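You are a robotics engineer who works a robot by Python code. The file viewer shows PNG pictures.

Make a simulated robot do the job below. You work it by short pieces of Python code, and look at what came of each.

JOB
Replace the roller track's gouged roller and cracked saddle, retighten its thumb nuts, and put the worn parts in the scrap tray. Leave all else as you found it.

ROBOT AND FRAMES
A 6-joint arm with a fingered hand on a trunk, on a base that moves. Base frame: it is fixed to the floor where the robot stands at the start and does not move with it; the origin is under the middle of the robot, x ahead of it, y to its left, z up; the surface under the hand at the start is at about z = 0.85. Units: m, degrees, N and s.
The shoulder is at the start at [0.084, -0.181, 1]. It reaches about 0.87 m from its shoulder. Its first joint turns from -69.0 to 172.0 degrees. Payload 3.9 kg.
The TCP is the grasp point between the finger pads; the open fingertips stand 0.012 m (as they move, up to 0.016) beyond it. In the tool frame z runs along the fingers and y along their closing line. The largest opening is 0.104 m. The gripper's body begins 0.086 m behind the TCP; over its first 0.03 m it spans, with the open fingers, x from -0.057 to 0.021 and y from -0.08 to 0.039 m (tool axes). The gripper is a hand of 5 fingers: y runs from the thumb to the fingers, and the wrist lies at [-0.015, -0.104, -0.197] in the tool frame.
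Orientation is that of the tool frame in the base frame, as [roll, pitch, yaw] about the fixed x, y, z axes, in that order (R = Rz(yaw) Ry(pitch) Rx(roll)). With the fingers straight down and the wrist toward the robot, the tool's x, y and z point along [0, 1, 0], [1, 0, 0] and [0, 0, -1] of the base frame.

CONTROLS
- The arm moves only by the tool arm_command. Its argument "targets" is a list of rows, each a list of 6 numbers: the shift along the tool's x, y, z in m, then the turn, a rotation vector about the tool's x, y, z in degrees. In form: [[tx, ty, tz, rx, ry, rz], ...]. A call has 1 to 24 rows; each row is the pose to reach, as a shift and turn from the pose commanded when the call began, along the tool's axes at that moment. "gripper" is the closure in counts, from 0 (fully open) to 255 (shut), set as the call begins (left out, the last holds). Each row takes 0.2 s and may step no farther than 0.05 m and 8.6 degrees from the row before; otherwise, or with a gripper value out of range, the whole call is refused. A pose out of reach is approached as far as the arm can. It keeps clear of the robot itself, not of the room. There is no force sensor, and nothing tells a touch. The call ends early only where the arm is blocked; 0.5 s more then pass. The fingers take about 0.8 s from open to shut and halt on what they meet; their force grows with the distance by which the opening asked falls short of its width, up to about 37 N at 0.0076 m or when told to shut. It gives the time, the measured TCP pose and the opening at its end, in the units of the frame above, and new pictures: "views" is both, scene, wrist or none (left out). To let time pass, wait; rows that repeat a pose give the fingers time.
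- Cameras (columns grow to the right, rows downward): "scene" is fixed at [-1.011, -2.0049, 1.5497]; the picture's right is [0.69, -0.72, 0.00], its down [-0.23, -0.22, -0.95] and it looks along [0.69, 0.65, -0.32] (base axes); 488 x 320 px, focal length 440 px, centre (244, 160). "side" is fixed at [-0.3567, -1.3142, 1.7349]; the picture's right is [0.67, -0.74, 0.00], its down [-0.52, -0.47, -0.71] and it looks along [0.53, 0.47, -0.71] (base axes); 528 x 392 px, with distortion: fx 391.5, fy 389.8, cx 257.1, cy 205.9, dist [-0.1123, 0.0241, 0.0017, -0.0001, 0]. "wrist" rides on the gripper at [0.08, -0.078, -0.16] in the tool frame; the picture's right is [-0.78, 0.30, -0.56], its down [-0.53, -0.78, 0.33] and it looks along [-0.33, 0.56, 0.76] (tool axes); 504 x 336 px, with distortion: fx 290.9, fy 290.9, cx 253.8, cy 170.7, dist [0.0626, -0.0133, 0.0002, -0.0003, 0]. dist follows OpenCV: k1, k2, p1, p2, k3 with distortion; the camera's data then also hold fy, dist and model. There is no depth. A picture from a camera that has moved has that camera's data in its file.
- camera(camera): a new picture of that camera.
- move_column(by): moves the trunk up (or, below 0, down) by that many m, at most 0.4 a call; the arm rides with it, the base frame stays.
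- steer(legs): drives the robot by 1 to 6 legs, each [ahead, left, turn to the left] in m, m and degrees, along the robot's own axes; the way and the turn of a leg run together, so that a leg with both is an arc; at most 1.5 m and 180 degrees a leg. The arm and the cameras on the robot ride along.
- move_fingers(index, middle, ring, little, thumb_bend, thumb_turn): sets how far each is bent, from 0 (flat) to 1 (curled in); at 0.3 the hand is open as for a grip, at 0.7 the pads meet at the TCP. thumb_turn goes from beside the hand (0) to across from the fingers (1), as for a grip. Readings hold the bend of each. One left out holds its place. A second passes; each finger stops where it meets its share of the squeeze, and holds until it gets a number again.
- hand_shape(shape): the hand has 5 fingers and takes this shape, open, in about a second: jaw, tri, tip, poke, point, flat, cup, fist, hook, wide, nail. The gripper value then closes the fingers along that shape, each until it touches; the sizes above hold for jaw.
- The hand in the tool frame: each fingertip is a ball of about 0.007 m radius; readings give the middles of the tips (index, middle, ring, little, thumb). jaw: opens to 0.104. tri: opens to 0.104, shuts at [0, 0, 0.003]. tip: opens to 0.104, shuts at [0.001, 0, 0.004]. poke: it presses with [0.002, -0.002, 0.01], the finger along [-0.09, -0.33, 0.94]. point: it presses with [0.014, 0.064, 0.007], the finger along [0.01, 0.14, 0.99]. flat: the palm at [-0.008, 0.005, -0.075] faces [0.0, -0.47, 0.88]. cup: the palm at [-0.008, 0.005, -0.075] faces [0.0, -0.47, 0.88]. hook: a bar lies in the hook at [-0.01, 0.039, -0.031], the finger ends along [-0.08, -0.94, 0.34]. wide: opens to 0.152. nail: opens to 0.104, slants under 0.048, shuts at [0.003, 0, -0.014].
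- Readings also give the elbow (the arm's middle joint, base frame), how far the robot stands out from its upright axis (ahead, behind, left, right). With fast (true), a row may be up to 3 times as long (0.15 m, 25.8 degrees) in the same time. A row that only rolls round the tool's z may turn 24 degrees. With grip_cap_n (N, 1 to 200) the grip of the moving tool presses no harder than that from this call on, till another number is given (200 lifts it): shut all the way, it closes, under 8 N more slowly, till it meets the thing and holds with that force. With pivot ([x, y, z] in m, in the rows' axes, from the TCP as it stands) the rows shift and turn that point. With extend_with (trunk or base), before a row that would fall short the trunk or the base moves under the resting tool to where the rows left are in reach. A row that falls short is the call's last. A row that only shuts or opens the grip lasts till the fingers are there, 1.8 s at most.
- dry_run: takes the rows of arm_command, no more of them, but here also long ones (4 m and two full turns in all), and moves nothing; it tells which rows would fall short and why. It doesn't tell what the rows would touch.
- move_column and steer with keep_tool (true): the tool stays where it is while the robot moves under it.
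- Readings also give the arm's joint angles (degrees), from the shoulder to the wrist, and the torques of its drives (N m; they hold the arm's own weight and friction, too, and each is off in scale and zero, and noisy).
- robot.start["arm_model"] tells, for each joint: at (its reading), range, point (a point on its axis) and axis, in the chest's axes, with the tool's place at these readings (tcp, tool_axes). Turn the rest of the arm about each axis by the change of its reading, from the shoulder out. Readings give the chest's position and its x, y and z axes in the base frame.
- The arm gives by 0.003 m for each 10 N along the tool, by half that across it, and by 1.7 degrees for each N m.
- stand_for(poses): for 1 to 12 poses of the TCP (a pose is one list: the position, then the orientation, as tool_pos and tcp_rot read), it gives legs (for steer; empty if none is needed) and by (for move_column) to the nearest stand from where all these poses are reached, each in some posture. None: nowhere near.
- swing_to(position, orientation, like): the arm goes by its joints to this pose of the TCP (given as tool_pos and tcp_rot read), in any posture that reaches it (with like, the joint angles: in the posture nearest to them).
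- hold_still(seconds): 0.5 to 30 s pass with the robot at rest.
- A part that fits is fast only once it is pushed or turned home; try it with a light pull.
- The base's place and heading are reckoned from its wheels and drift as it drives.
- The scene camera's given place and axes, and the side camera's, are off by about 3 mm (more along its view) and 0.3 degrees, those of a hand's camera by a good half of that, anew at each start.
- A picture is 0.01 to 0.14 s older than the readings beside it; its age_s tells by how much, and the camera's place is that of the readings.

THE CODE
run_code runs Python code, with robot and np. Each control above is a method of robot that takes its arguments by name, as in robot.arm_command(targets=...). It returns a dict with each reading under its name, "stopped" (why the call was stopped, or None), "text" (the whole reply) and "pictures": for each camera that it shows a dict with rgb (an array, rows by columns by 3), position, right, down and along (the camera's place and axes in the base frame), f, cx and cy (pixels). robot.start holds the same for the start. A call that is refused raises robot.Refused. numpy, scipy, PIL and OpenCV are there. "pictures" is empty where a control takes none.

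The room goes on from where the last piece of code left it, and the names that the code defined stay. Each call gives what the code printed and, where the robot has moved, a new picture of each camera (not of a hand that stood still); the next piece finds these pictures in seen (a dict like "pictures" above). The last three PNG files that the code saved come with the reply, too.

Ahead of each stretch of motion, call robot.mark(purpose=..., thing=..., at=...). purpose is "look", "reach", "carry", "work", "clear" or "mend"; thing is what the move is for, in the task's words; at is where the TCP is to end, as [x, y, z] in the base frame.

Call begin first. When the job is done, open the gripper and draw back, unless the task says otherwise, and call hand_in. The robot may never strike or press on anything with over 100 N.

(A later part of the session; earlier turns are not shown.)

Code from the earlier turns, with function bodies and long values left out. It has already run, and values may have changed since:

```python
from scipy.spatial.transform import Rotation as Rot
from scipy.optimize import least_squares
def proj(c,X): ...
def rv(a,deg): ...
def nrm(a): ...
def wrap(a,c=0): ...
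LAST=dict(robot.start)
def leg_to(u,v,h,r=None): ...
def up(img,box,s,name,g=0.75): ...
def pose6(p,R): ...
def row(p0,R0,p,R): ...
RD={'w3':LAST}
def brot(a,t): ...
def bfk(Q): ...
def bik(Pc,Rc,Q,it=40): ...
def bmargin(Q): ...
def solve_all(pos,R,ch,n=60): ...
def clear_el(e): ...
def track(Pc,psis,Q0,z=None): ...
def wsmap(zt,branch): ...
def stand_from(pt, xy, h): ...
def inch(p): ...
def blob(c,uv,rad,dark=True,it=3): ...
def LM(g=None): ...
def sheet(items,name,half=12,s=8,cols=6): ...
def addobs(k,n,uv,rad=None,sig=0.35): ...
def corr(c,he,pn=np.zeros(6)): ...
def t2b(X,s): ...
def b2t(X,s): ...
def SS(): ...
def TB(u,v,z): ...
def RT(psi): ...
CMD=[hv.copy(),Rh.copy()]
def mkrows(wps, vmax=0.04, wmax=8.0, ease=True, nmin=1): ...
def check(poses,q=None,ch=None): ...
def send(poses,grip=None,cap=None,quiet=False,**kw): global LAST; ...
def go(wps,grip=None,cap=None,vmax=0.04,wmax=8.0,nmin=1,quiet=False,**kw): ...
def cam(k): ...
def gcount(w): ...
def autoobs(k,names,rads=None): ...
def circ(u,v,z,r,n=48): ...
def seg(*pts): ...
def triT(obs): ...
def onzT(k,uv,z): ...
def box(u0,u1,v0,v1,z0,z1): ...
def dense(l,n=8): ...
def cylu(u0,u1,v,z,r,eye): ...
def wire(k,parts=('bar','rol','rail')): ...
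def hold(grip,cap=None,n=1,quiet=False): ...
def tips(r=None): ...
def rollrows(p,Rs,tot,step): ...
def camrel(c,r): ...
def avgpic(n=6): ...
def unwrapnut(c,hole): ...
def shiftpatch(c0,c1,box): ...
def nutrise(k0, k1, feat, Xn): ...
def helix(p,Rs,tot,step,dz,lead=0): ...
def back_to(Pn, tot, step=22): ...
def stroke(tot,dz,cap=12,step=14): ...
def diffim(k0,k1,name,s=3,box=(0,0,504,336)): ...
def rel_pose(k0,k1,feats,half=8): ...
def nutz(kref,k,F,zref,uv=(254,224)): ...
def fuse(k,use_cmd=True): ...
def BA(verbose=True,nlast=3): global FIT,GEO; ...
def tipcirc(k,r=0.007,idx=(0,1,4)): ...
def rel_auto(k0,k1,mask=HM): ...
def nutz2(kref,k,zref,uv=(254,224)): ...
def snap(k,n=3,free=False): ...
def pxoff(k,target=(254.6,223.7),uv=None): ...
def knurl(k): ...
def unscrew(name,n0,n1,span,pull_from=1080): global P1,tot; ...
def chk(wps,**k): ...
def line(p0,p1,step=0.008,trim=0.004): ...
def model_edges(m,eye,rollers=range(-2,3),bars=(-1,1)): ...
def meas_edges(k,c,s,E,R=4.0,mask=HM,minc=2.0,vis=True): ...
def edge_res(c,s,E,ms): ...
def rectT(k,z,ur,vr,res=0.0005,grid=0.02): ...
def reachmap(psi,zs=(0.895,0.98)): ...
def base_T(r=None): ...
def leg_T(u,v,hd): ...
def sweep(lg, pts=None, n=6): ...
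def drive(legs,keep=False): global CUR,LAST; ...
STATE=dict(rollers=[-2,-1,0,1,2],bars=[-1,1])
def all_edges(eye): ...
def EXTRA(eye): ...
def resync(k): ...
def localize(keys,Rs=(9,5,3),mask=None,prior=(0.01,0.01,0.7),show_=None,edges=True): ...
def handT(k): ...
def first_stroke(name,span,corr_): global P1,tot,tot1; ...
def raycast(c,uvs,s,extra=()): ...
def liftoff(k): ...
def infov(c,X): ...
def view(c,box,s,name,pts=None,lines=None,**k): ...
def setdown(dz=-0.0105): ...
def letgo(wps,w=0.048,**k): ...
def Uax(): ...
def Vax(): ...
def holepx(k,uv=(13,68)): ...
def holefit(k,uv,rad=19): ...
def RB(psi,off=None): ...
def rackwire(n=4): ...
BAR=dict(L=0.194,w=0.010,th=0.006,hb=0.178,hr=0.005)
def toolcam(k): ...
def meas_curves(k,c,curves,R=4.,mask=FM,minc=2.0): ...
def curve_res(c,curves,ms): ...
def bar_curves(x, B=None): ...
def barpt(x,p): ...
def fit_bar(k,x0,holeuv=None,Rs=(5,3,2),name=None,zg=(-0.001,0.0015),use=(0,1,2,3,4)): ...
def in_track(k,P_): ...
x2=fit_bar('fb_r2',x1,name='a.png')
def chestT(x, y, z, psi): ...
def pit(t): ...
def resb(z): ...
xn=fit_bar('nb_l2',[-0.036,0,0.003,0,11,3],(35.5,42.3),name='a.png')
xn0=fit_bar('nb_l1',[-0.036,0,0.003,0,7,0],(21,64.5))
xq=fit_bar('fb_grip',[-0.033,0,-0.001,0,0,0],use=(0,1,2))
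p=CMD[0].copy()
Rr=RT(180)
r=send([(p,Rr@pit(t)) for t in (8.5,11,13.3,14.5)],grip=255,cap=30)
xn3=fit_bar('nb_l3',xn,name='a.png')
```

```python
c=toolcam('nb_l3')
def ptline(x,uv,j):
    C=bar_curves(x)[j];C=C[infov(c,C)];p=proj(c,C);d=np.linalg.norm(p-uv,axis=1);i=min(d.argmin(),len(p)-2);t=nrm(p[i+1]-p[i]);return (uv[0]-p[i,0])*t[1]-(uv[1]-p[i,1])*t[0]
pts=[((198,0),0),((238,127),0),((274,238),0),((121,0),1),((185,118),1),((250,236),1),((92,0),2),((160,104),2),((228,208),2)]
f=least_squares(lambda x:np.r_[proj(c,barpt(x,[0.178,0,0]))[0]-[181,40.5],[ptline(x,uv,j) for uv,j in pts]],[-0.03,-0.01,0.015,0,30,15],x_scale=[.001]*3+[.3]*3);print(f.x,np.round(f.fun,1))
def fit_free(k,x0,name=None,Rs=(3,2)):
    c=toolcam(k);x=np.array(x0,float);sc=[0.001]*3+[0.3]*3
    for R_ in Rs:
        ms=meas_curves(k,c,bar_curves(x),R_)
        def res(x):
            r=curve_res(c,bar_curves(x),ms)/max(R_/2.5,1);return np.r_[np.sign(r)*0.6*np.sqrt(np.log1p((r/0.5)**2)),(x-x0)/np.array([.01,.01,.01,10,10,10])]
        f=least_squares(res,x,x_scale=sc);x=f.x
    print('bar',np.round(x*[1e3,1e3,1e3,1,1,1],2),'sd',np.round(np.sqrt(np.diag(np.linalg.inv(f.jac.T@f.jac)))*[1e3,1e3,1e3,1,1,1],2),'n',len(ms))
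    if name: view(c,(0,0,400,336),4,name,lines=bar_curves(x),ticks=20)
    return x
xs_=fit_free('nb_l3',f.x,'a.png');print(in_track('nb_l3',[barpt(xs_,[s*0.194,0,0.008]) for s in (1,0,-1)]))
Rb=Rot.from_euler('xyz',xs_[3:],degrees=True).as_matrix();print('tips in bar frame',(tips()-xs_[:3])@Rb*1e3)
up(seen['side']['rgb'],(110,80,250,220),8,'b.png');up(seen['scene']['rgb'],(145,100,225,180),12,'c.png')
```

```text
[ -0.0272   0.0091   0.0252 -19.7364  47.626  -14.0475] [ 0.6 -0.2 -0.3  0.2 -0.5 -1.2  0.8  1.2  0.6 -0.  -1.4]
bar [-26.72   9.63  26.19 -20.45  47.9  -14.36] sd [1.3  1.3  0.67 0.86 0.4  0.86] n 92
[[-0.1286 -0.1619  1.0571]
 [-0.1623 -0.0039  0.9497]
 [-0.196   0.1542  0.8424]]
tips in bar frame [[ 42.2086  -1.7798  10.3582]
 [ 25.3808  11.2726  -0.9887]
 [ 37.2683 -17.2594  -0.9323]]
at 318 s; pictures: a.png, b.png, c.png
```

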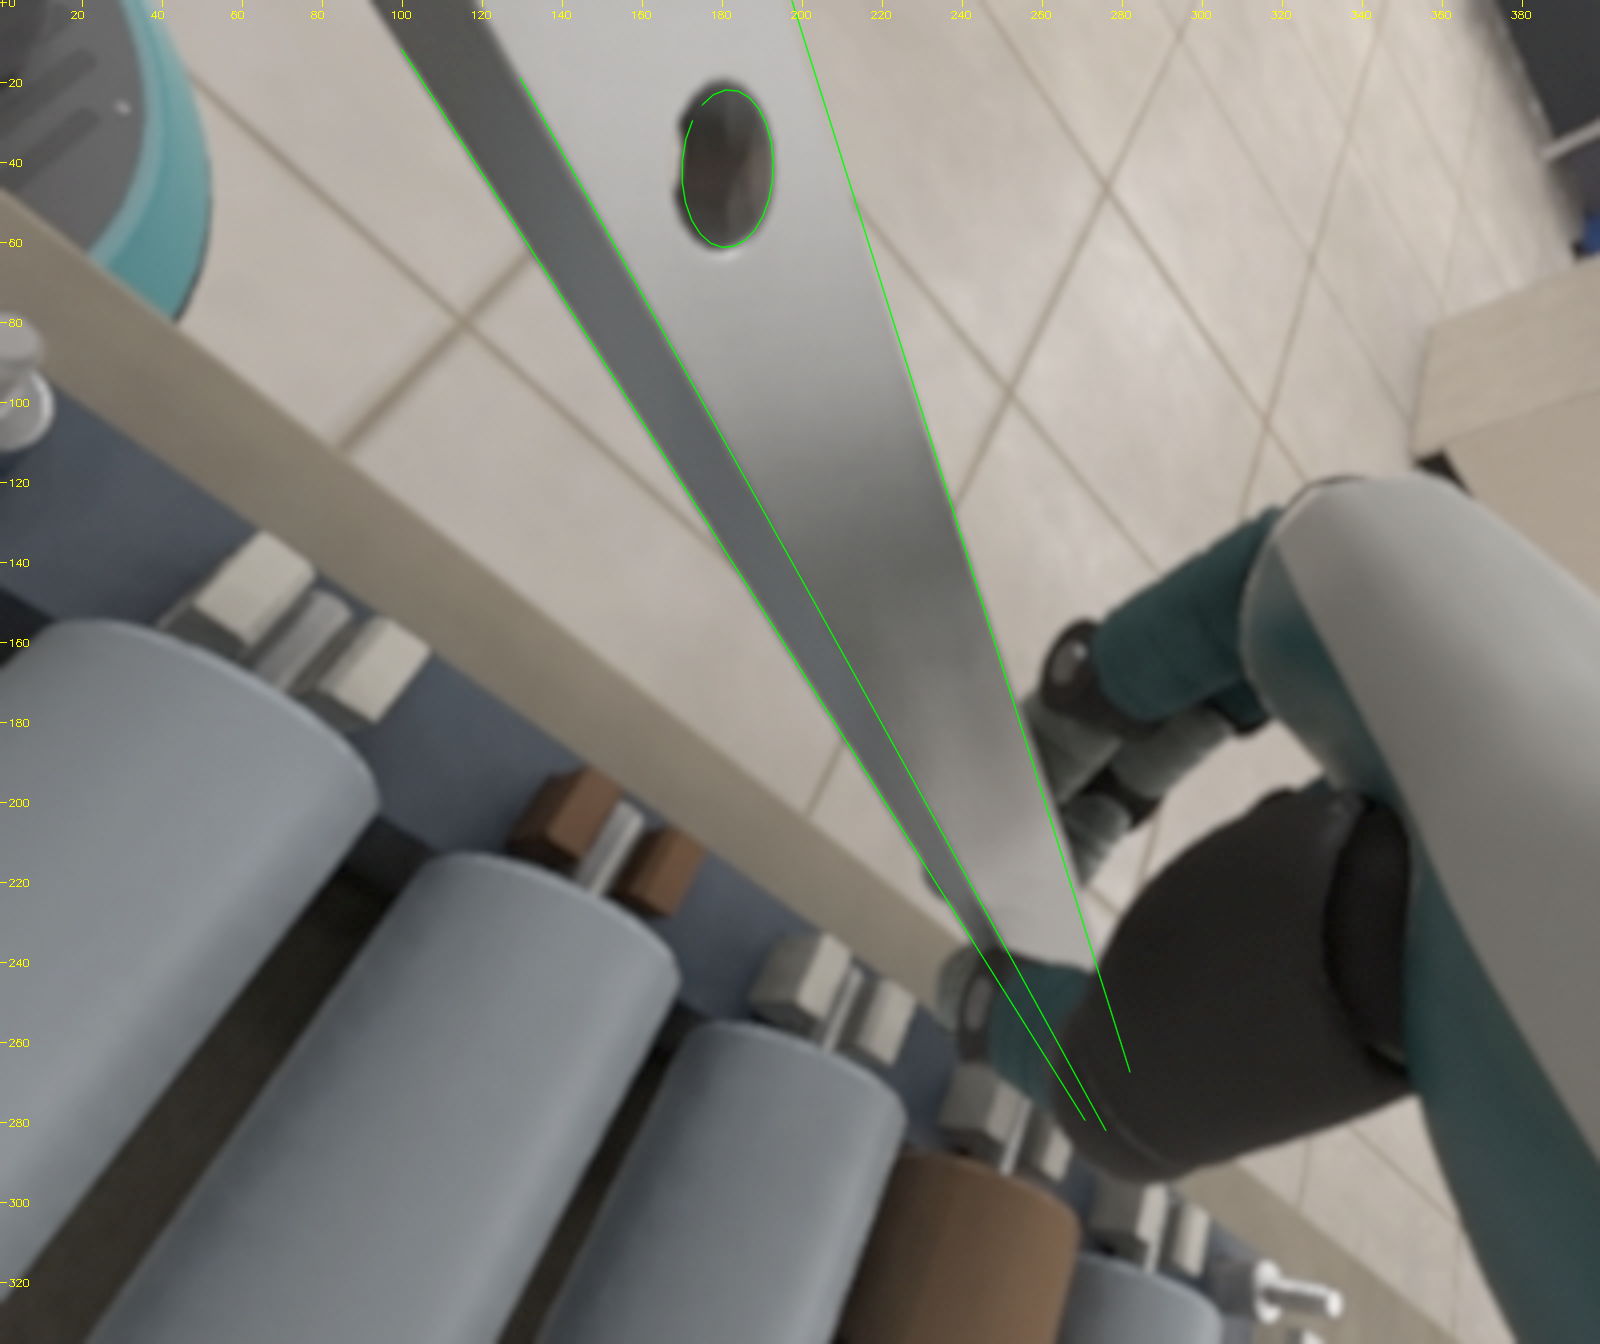

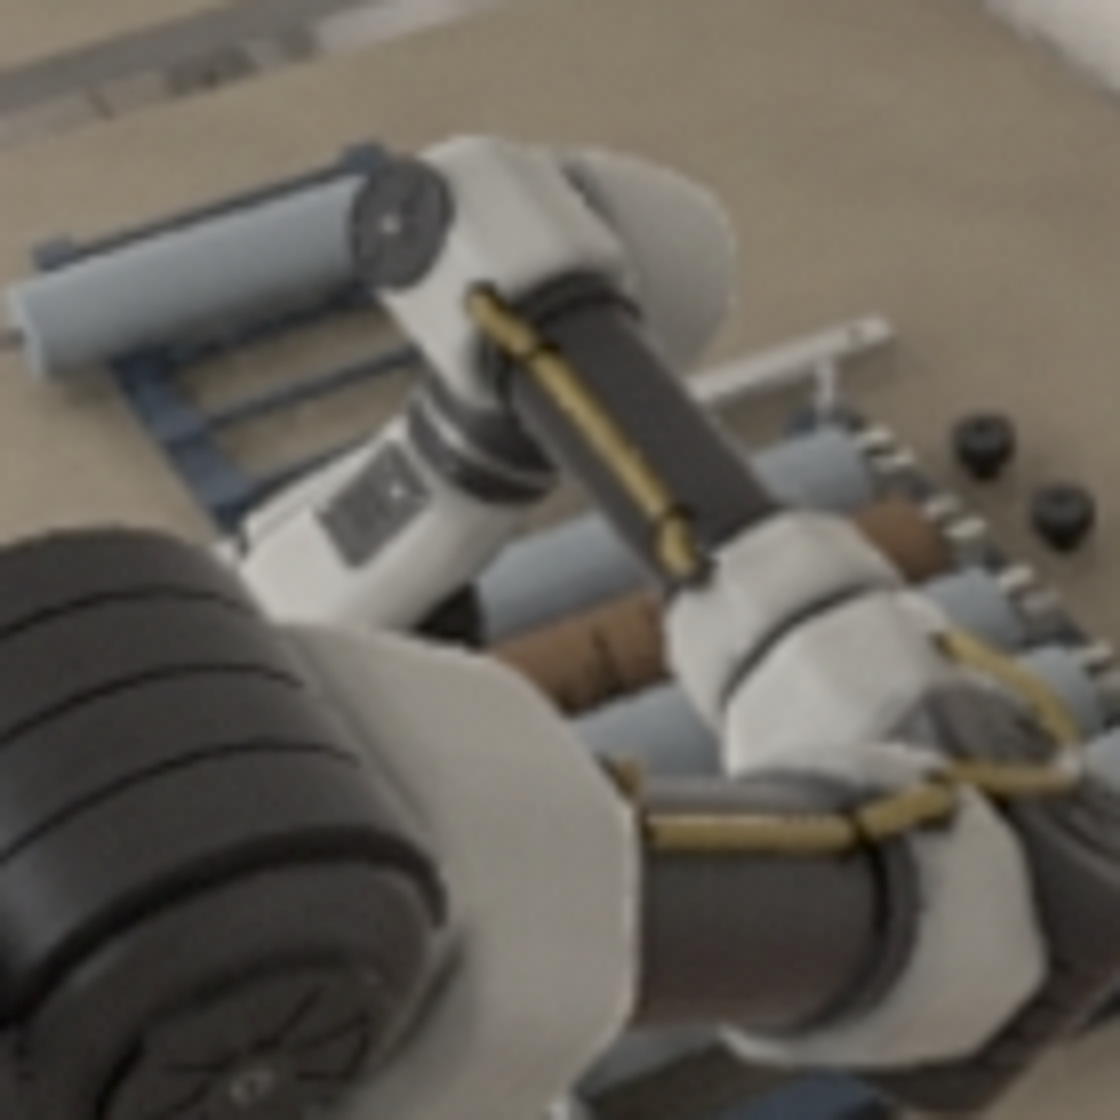

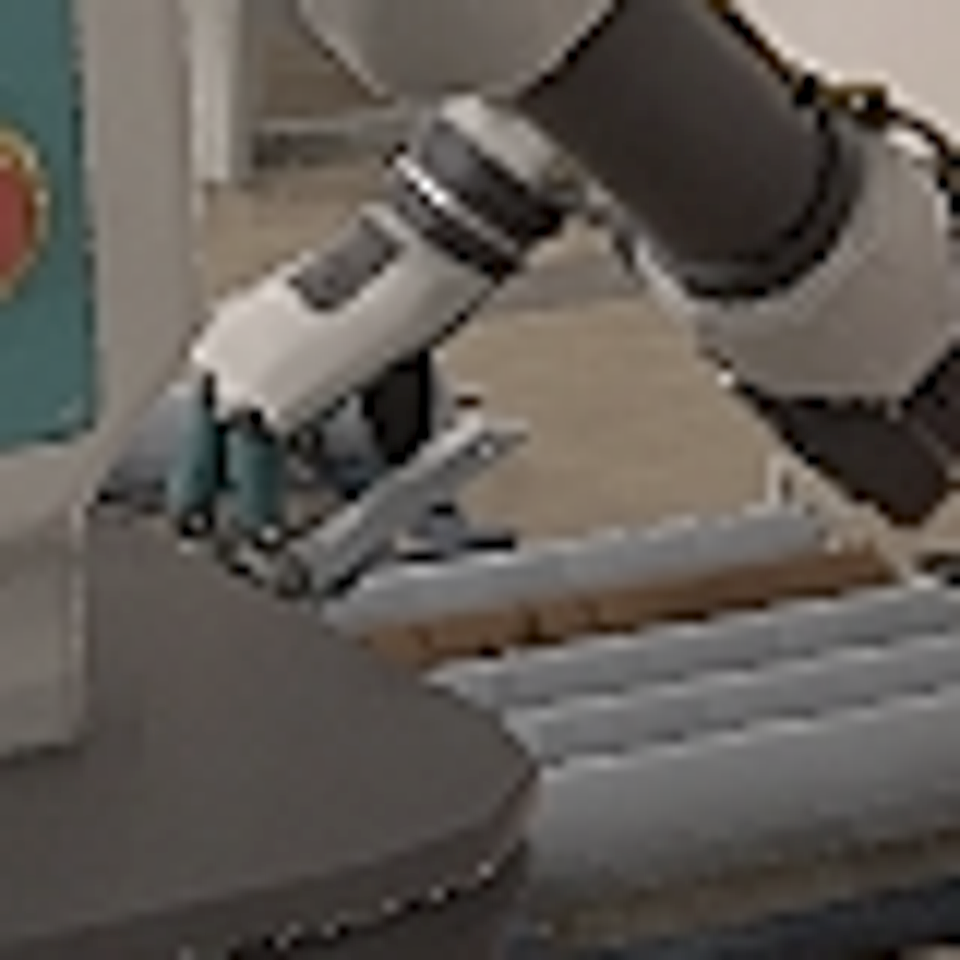

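```python
robot.mark(purpose='mend',thing='near keeper bar',at=list(CMD[0]+[0,0,0.012]))
def barrep(k,x0,name=None):
    x=fit_free(k,x0,name,Rs=(9,5,2.5));Rb=Rot.from_euler('xyz',x[3:],degrees=True).as_matrix()
    print('ends',in_track(k,[barpt(x,[s*0.194,0,0.008]) for s in (1,-1)]).tolist().__repr__()[:0],np.round(in_track(k,[barpt(x,[s*0.194,0,0.008]) for s in (1,-1)]),4).tolist(),'tips',np.round((tips(RD[k])-x[:3])@Rb*1e3,1).tolist(),np.round(tips(RD[k])*1e3,1).tolist())
    return x
snap('nb_l4');x4=barrep('nb_l4',xs_)
p=CMD[0].copy();Rr=CMD[1].copy()
r=send([(p+[0,0,z],Rr) for z in (0.002,0.006,0.010,0.012)]);snap('nb_l5')
x5=barrep('nb_l5',x4,'a.png')
```

```text
bar [-26.64   9.64  26.14 -20.47  47.92 -14.4 ] sd [1.3  1.31 0.68 0.86 0.4  0.86] n 98
ends  [[-0.1282, -0.1627, 1.0573], [-0.1967, 0.1533, 0.8428]] tips [[42.1, -1.8, 10.3], [25.3, 11.3, -1.0], [37.2, -17.3, -0.9]] [[8.6, 2.6, 1.8], [-11.2, 16.2, 4.1], [-2.9, -13.5, 2.0]]
t 319.6 stop None dp mm [-0.9 -0.   0.9] dr [0.3 0.4 0.4] w 0.0094 at [-0.1523 -0.0306  0.9873]
bar [-28.74   7.91  34.5  -33.37  47.95  -7.82] sd [4.48 5.58 2.91 2.09 1.61 3.3 ] n 56
ends  [[-0.1439, -0.1596, 1.0624], [-0.1839, 0.162, 0.849]] tips [[49.5, -3.5, 5.0], [33.5, 13.4, -1.1], [45.5, -14.9, -7.5]] [[8.6, 2.6, 1.8], [-11.2, 16.2, 4.1], [0.6, -12.9, 2.0]]
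at 320 s; pictures: scene, wrist, side, a.png
```

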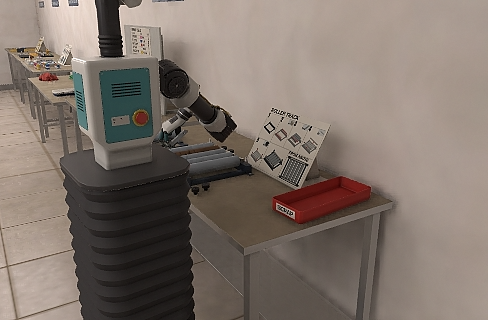

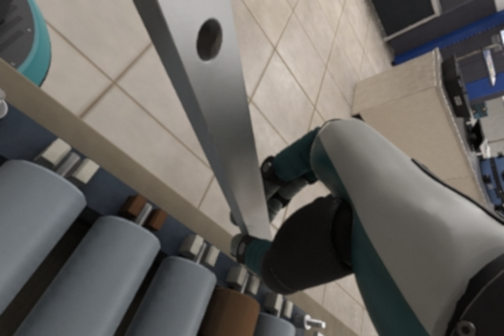

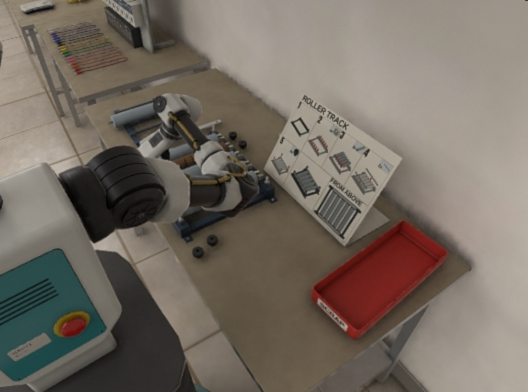

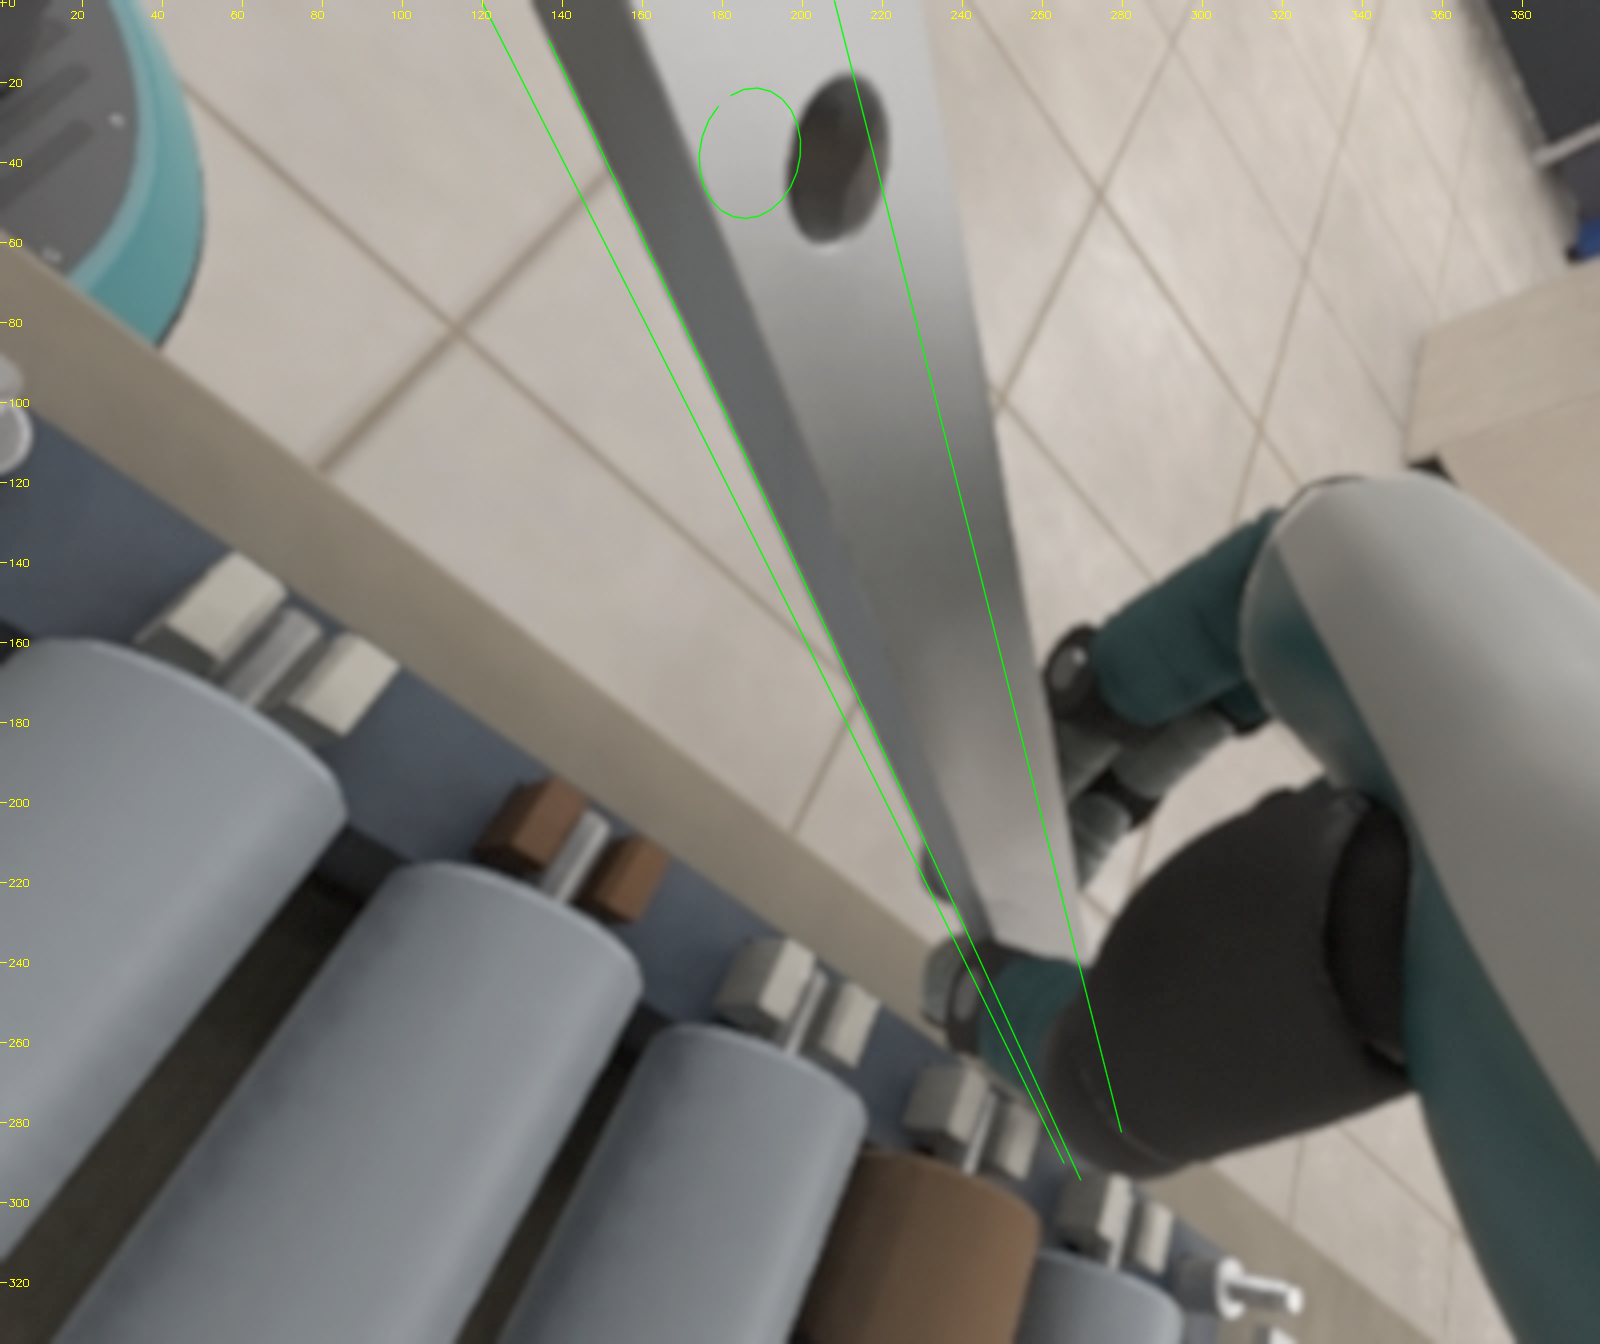

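```python
def manual_bar(k,hole,pts,x0,name=None):
    global c
    c=toolcam(k);T=tips(RD[k])
    def res(x):
        Rb=Rot.from_euler('xyz',x[3:],degrees=True).as_matrix();tb=(T-x[:3])@Rb
        return np.r_[proj(c,barpt(x,[0.178,0,0]))[0]-hole,[ptline(x,uv,j) for uv,j in pts],(tb[2,0]-0.034)/0.002]
    f=least_squares(res,x0,x_scale=[.001]*3+[.3]*3);x=fit_free(k,f.x,name,Rs=(2.5,));Rb=Rot.from_euler('xyz',x[3:],degrees=True).as_matrix()
    print('manual',f.x,'ends',np.round(in_track(k,[barpt(f.x,[s*0.194,0,0.008]) for s in (1,-1)]),4).tolist())
    print('ends',np.round(in_track(k,[barpt(x,[s*0.194,0,0.008]) for s in (1,-1)]),4).tolist(),'tips',np.round((T-x[:3])@Rb*1e3,1).tolist());return x
x5=manual_bar('nb_l5',(209,39),[((231,0),0),((249,107),0),((272,238),0),((157,0),1),((204,120),1),((249,234),1),((133,0),2),((178,99),2),((228,205),2)],x4,'a.png')
up(seen['scene']['rgb'],(145,100,225,180),12,'c.png')
```

```text
bar [-26.58   7.54  26.39 -25.9   50.32 -13.1 ] sd [1.31 1.66 0.58 1.03 0.37 1.06] n 88
manual [ -0.0291   0.0031   0.0243 -24.318   49.6192 -10.9862] ends [[-0.1312, -0.158, 1.0768], [-0.1837, 0.155, 0.8536]]
ends [[-0.1315, -0.1578, 1.0764], [-0.1922, 0.1506, 0.849]] tips [[41.5, -2.2, 11.8], [25.5, 12.6, 1.4], [38.6, -16.0, 1.5]]
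at 320 s; pictures: a.png, c.png
```

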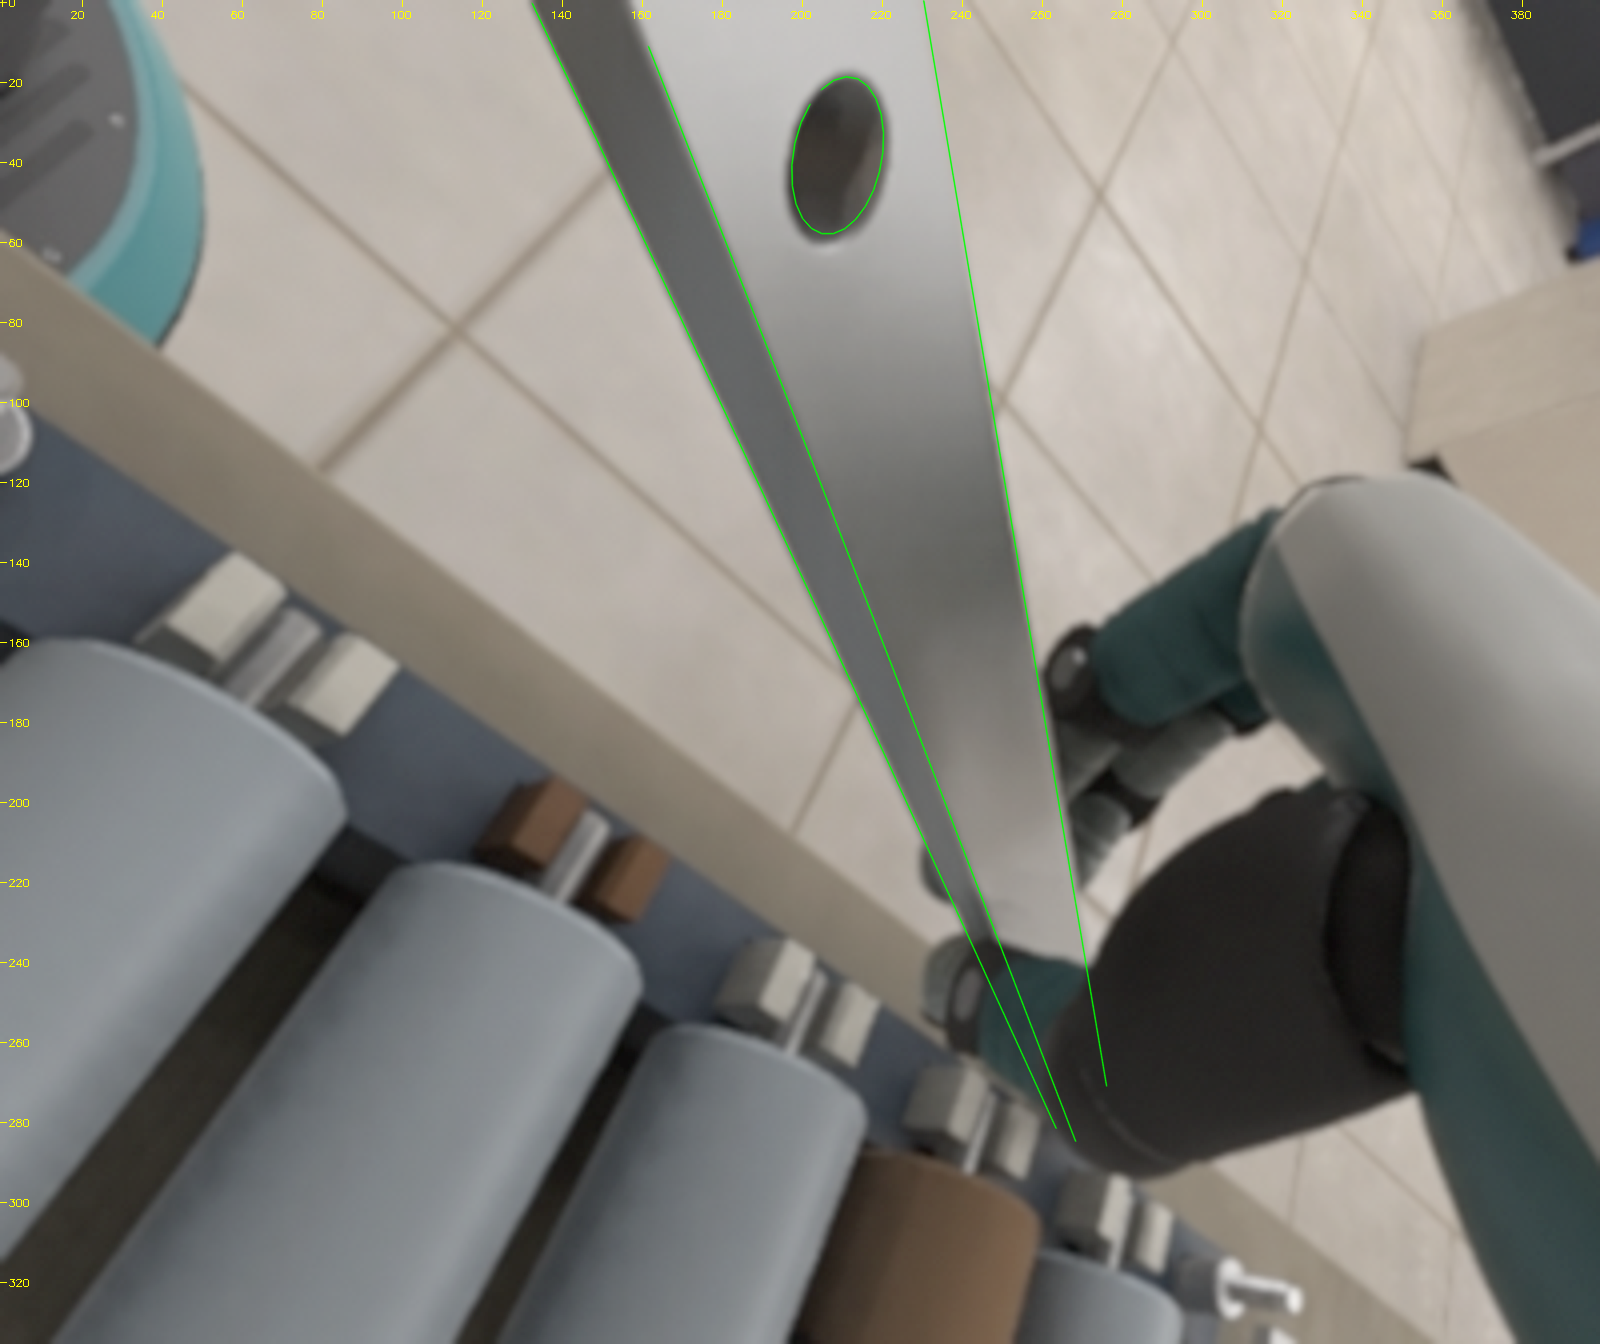

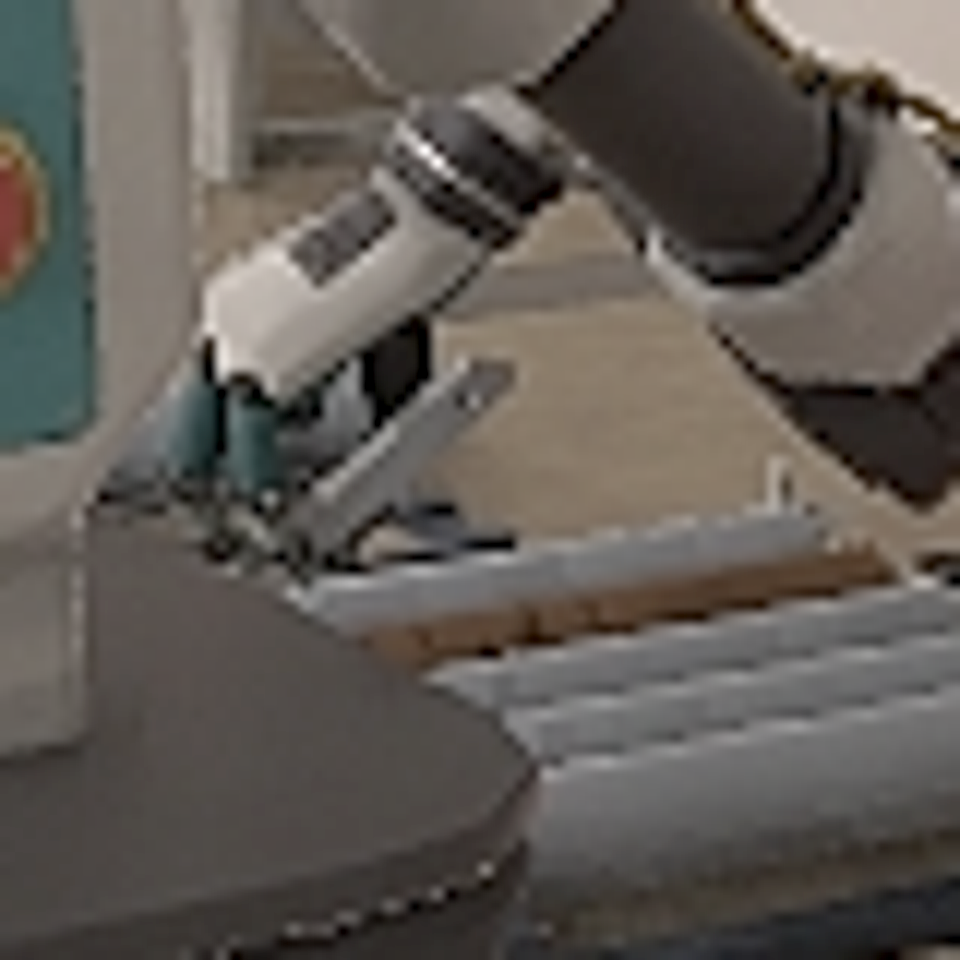

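```python
def RP(psi,phi,lean=0): return RT(psi)@rv([0,1,0],phi)@rv([1,0,0],lean)
print(Rot.from_matrix(RT(180).T@CMD[1]).as_rotvec(degrees=True),LAST['joint angles'])
def track_to(p,R,n=12):
    ps=mkrows([(p,R)],0.02,4);return check(ps)
for z in (1.06,1.11,1.17):
    for psi in (180,160,140,120,90):
        s=''
        for (u,v) in ((-0.17,-0.05),(-0.17,0.02),(-0.17,0.08),(-0.08,0.05),(-0.02,0.03)):
            for phi in (0,15):
                c_=track_to(TB(u,v,z),RP(psi,phi));s+='%7s'%(('%.0f'%c_['margin']+('e' if c_['elbow']>0 else '')) if c_['err']<0.002 else '-')
            s+=' |'
        print(z,psi,s)
```

```text
[  0.  -14.5   0. ] [16.0, 47.7, 0.0, 92.4, 84.0, -89.4, -84.1]
1.06 180       5    -11 |     -2     -8 |      3      - |      -      - |      -      - |
1.06 160      24      5 |     12      0 |     11      - |     10      - |      2      - |
1.06 140      27     25 |     23     14 |     20     13 |     21     10 |     21      - |
1.06 120      25     26 |     26     26 |     26     24 |     26     24 |     26     22 |
1.06 90      19     22 |     26     27 |     27     26 |     27     26 |     27     26 |
1.11 180       2    -15 |     -6    -14 |     -1      - |      -      - |      -      - |
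1.11 160      20      2 |      7     -4 |      6      - |      5      - |      5      - |
1.11 140      26     22 |     19      9 |     15      9 |     16      7 |     16      - |
1.11 120      22     26 |     25     23 |     21     19 |     26     19 |     26     18 |
1.11 90      16      - |     19     27 |     21     26 |     27     26 |     27     26 |
1.17 180      -3    -20 |    -11    -19 |     -6      - |      -      - |      -      - |
1.17 160      14     -3 |      1    -10 |      0      - |     -1      - |     -1      - |
1.17 140      26     17 |     12      4 |      9      4 |     10      2 |      9      - |
1.17 120      22     26 |     17     17 |     14     12 |     19     13 |     21     11 |
1.17 90       -      - |     10     25 |     13     19 |     21     26 |     27     26 |
at 320 s; pictures: none, as the robot has not moved
```

```python
robot.mark(purpose='mend',thing='near keeper bar',at=list(TB(-0.147,-0.02,1.035)))
go([(TB(-0.147,-0.02,1.035),RP(174,-4))],vmax=0.014,wmax=3);snap('nb_l6');print(tips()*1e3)
view(cam('nb_l6'),(0,0,400,336),4,'a.png',ticks=20)
up(robot.camera(camera='scene')['pictures']['scene']['rgb'],(145,90,225,170),12,'c.png')
```

```text
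t 321.3 stop None dp mm [-1.4 -0.5 -0.5] dr [0.3 0.5 0.4] w 0.0098 at [-0.1482 -0.0209  1.0345]
[[  6.7   3.2   2.1]
 [ -8.2  17.1   4.6]
 [  0.4 -11.8   2.5]]
at 321 s; pictures: scene, wrist, side, a.png, c.png
```

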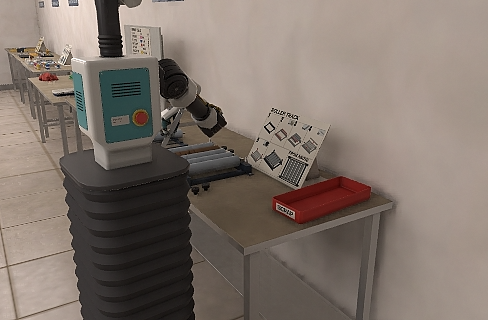

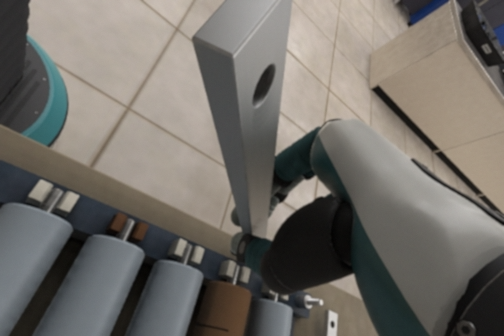

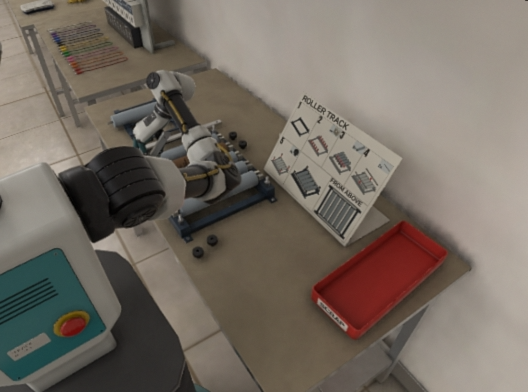

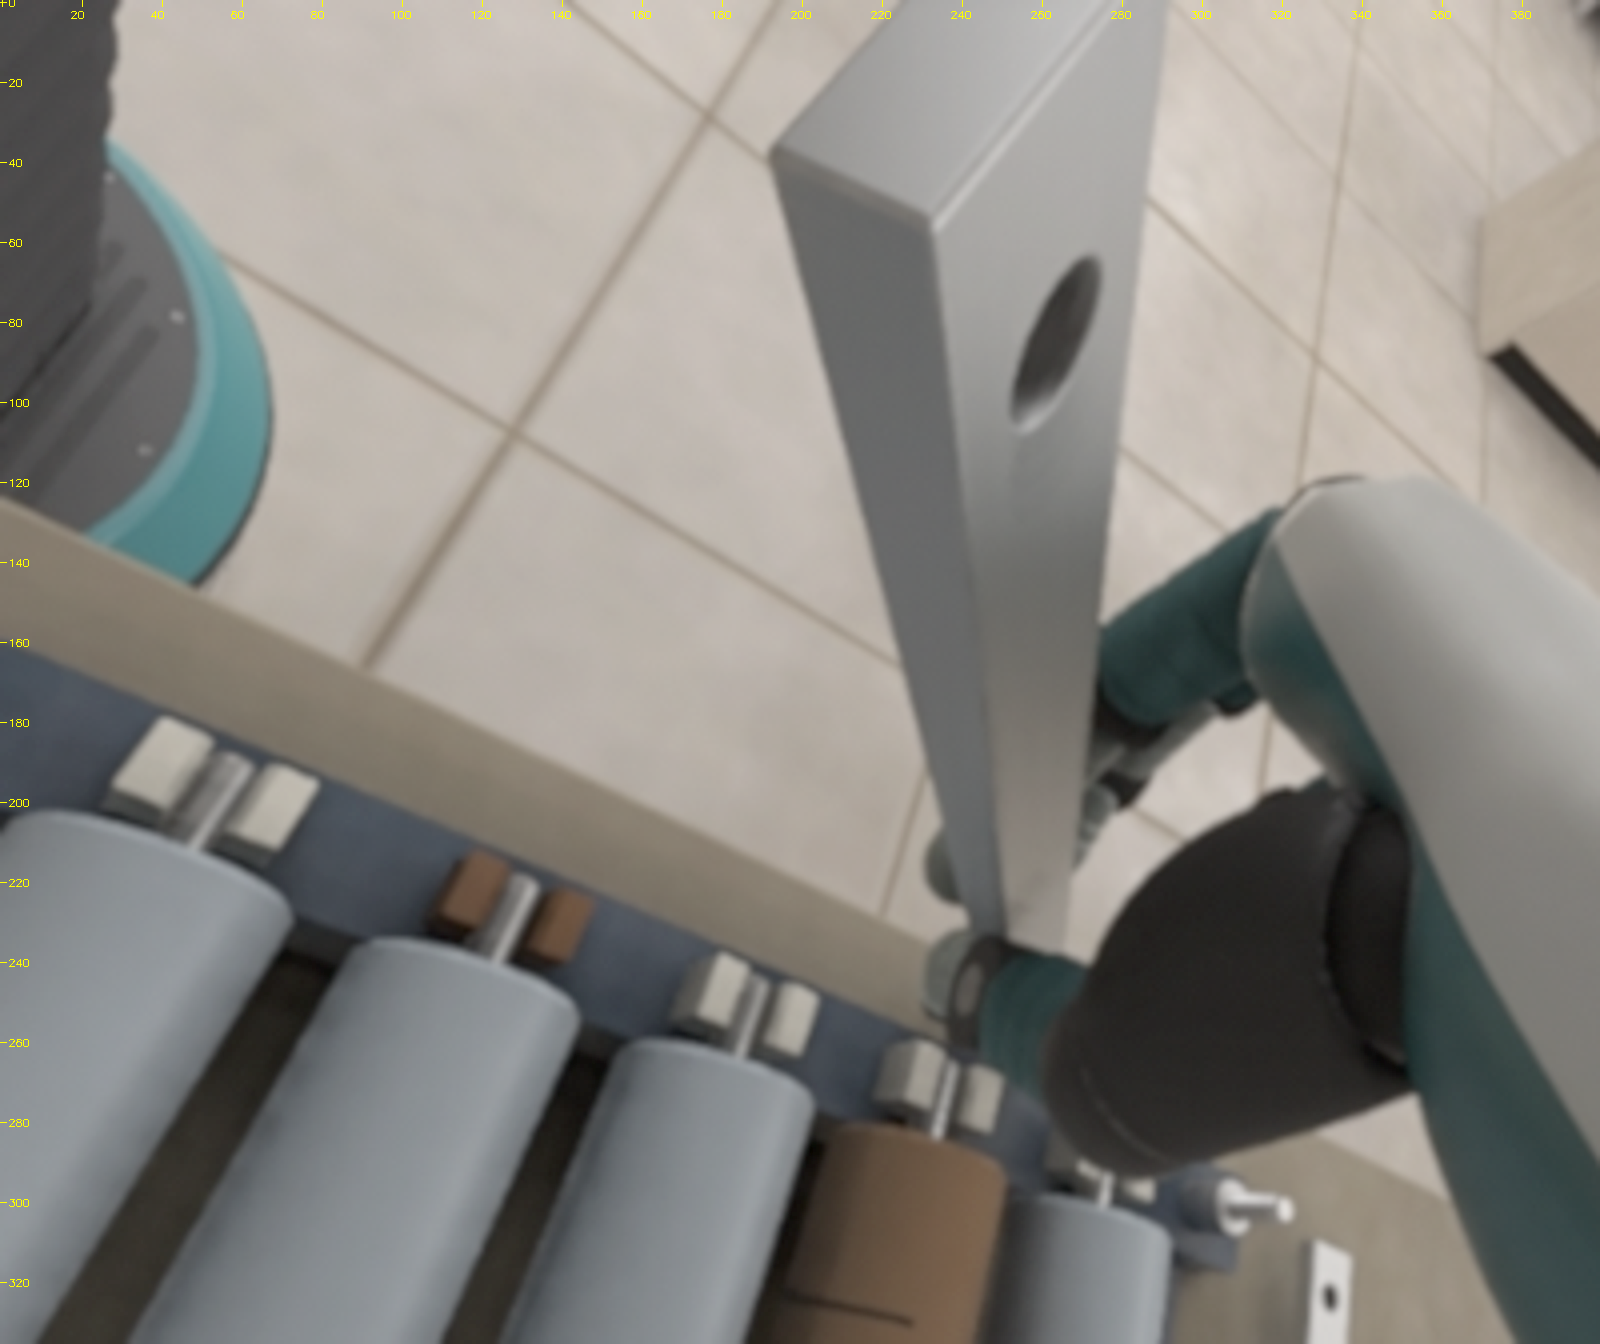

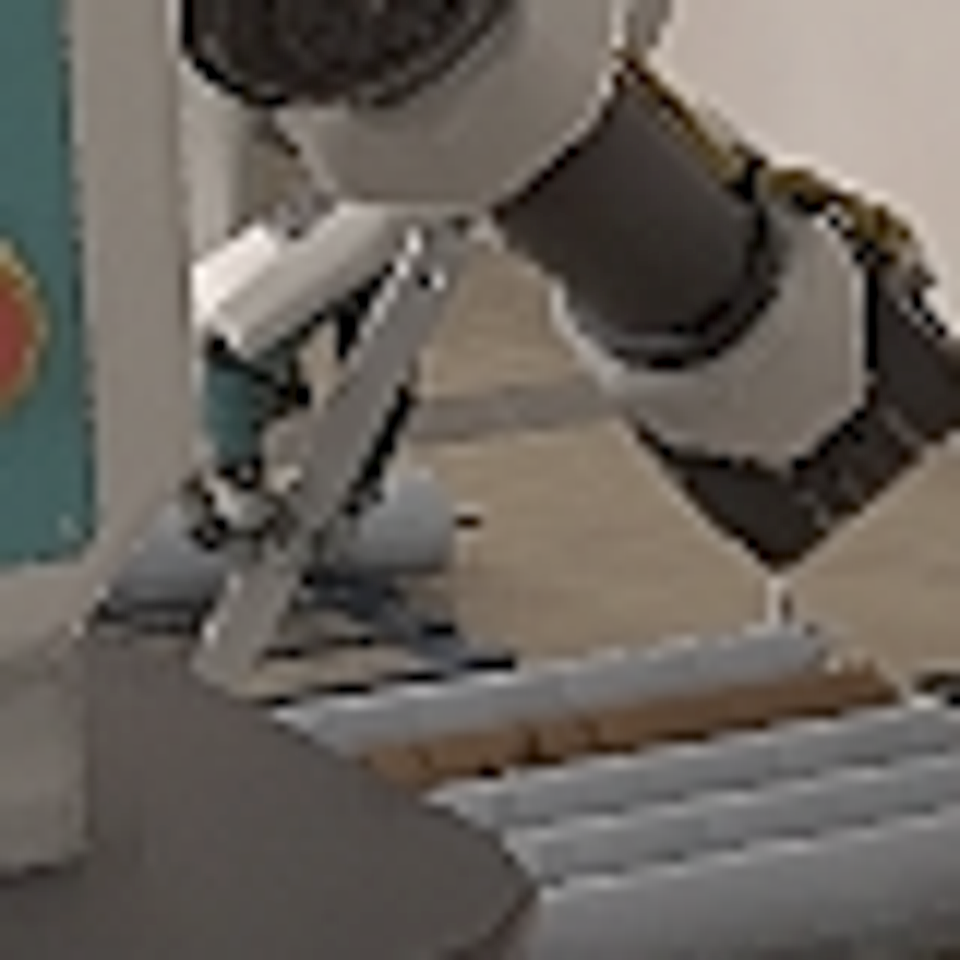

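```python
def corner_bar(k,hole,cA,cB,pts,x0,name=None):
    # cA: end corner on the top face's near edge, cB: the one under it
    global c
    c=toolcam(k);T=tips(RD[k])
    def res(x):
        Rb=Rot.from_euler('xyz',x[3:],degrees=True).as_matrix();tb=(T-x[:3])@Rb
        return np.r_[proj(c,barpt(x,[0.178,0,0]))[0]-hole,proj(c,barpt(x,[0.194,-0.01,0]))[0]-cA,proj(c,barpt(x,[0.194,-0.01,0.0078]))[0]-cB,[ptline(x,uv,j) for uv,j in pts],(tb[2,0]-0.037)/0.002,(tb[2,1]+tb[1,1])/0.002]
    f=least_squares(res,x0,x_scale=[.001]*3+[.3]*3,loss='soft_l1');x=f.x;Rb=Rot.from_euler('xyz',x[3:],degrees=True).as_matrix()
    print(np.round(x*[1e3,1e3,1e3,1,1,1],1),'res',np.round(f.fun,1))
    print('ends',np.round(in_track(k,[barpt(x,[s*0.194,0,0.008]) for s in (1,-1)]),4).tolist(),'tips',np.round((T-x[:3])@Rb*1e3,1).tolist())
    if name: view(c,(0,0,400,336),4,name,lines=bar_curves(x),ticks=20)
    return x
x6=corner_bar('nb_l6',(263.5,85.5),(232.5,56),(191.5,37.5),[((291,5),0),((279,120),0),((266,230),0),((241,150),1),((250,230),1),((214,120),2),((240,220),2)],x5,'a.png')
```

```text
[-25.3   7.5  27.3 -31.5  55.3 -20.5] res [-0.2 -2.7 -0.5  0.7  0.5 -0.1  0.6 -0.4  0.3  0.8  0.8 -0.8 -1.4  0.5  0.3]
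ends [[-0.126, -0.1178, 1.1562], [-0.1841, 0.1185, 0.8539]] tips [[38.7, 0.1, 13.5], [25.9, 14.1, 5.6], [38.0, -13.6, 4.8]]
at 321 s; pictures: a.png
```

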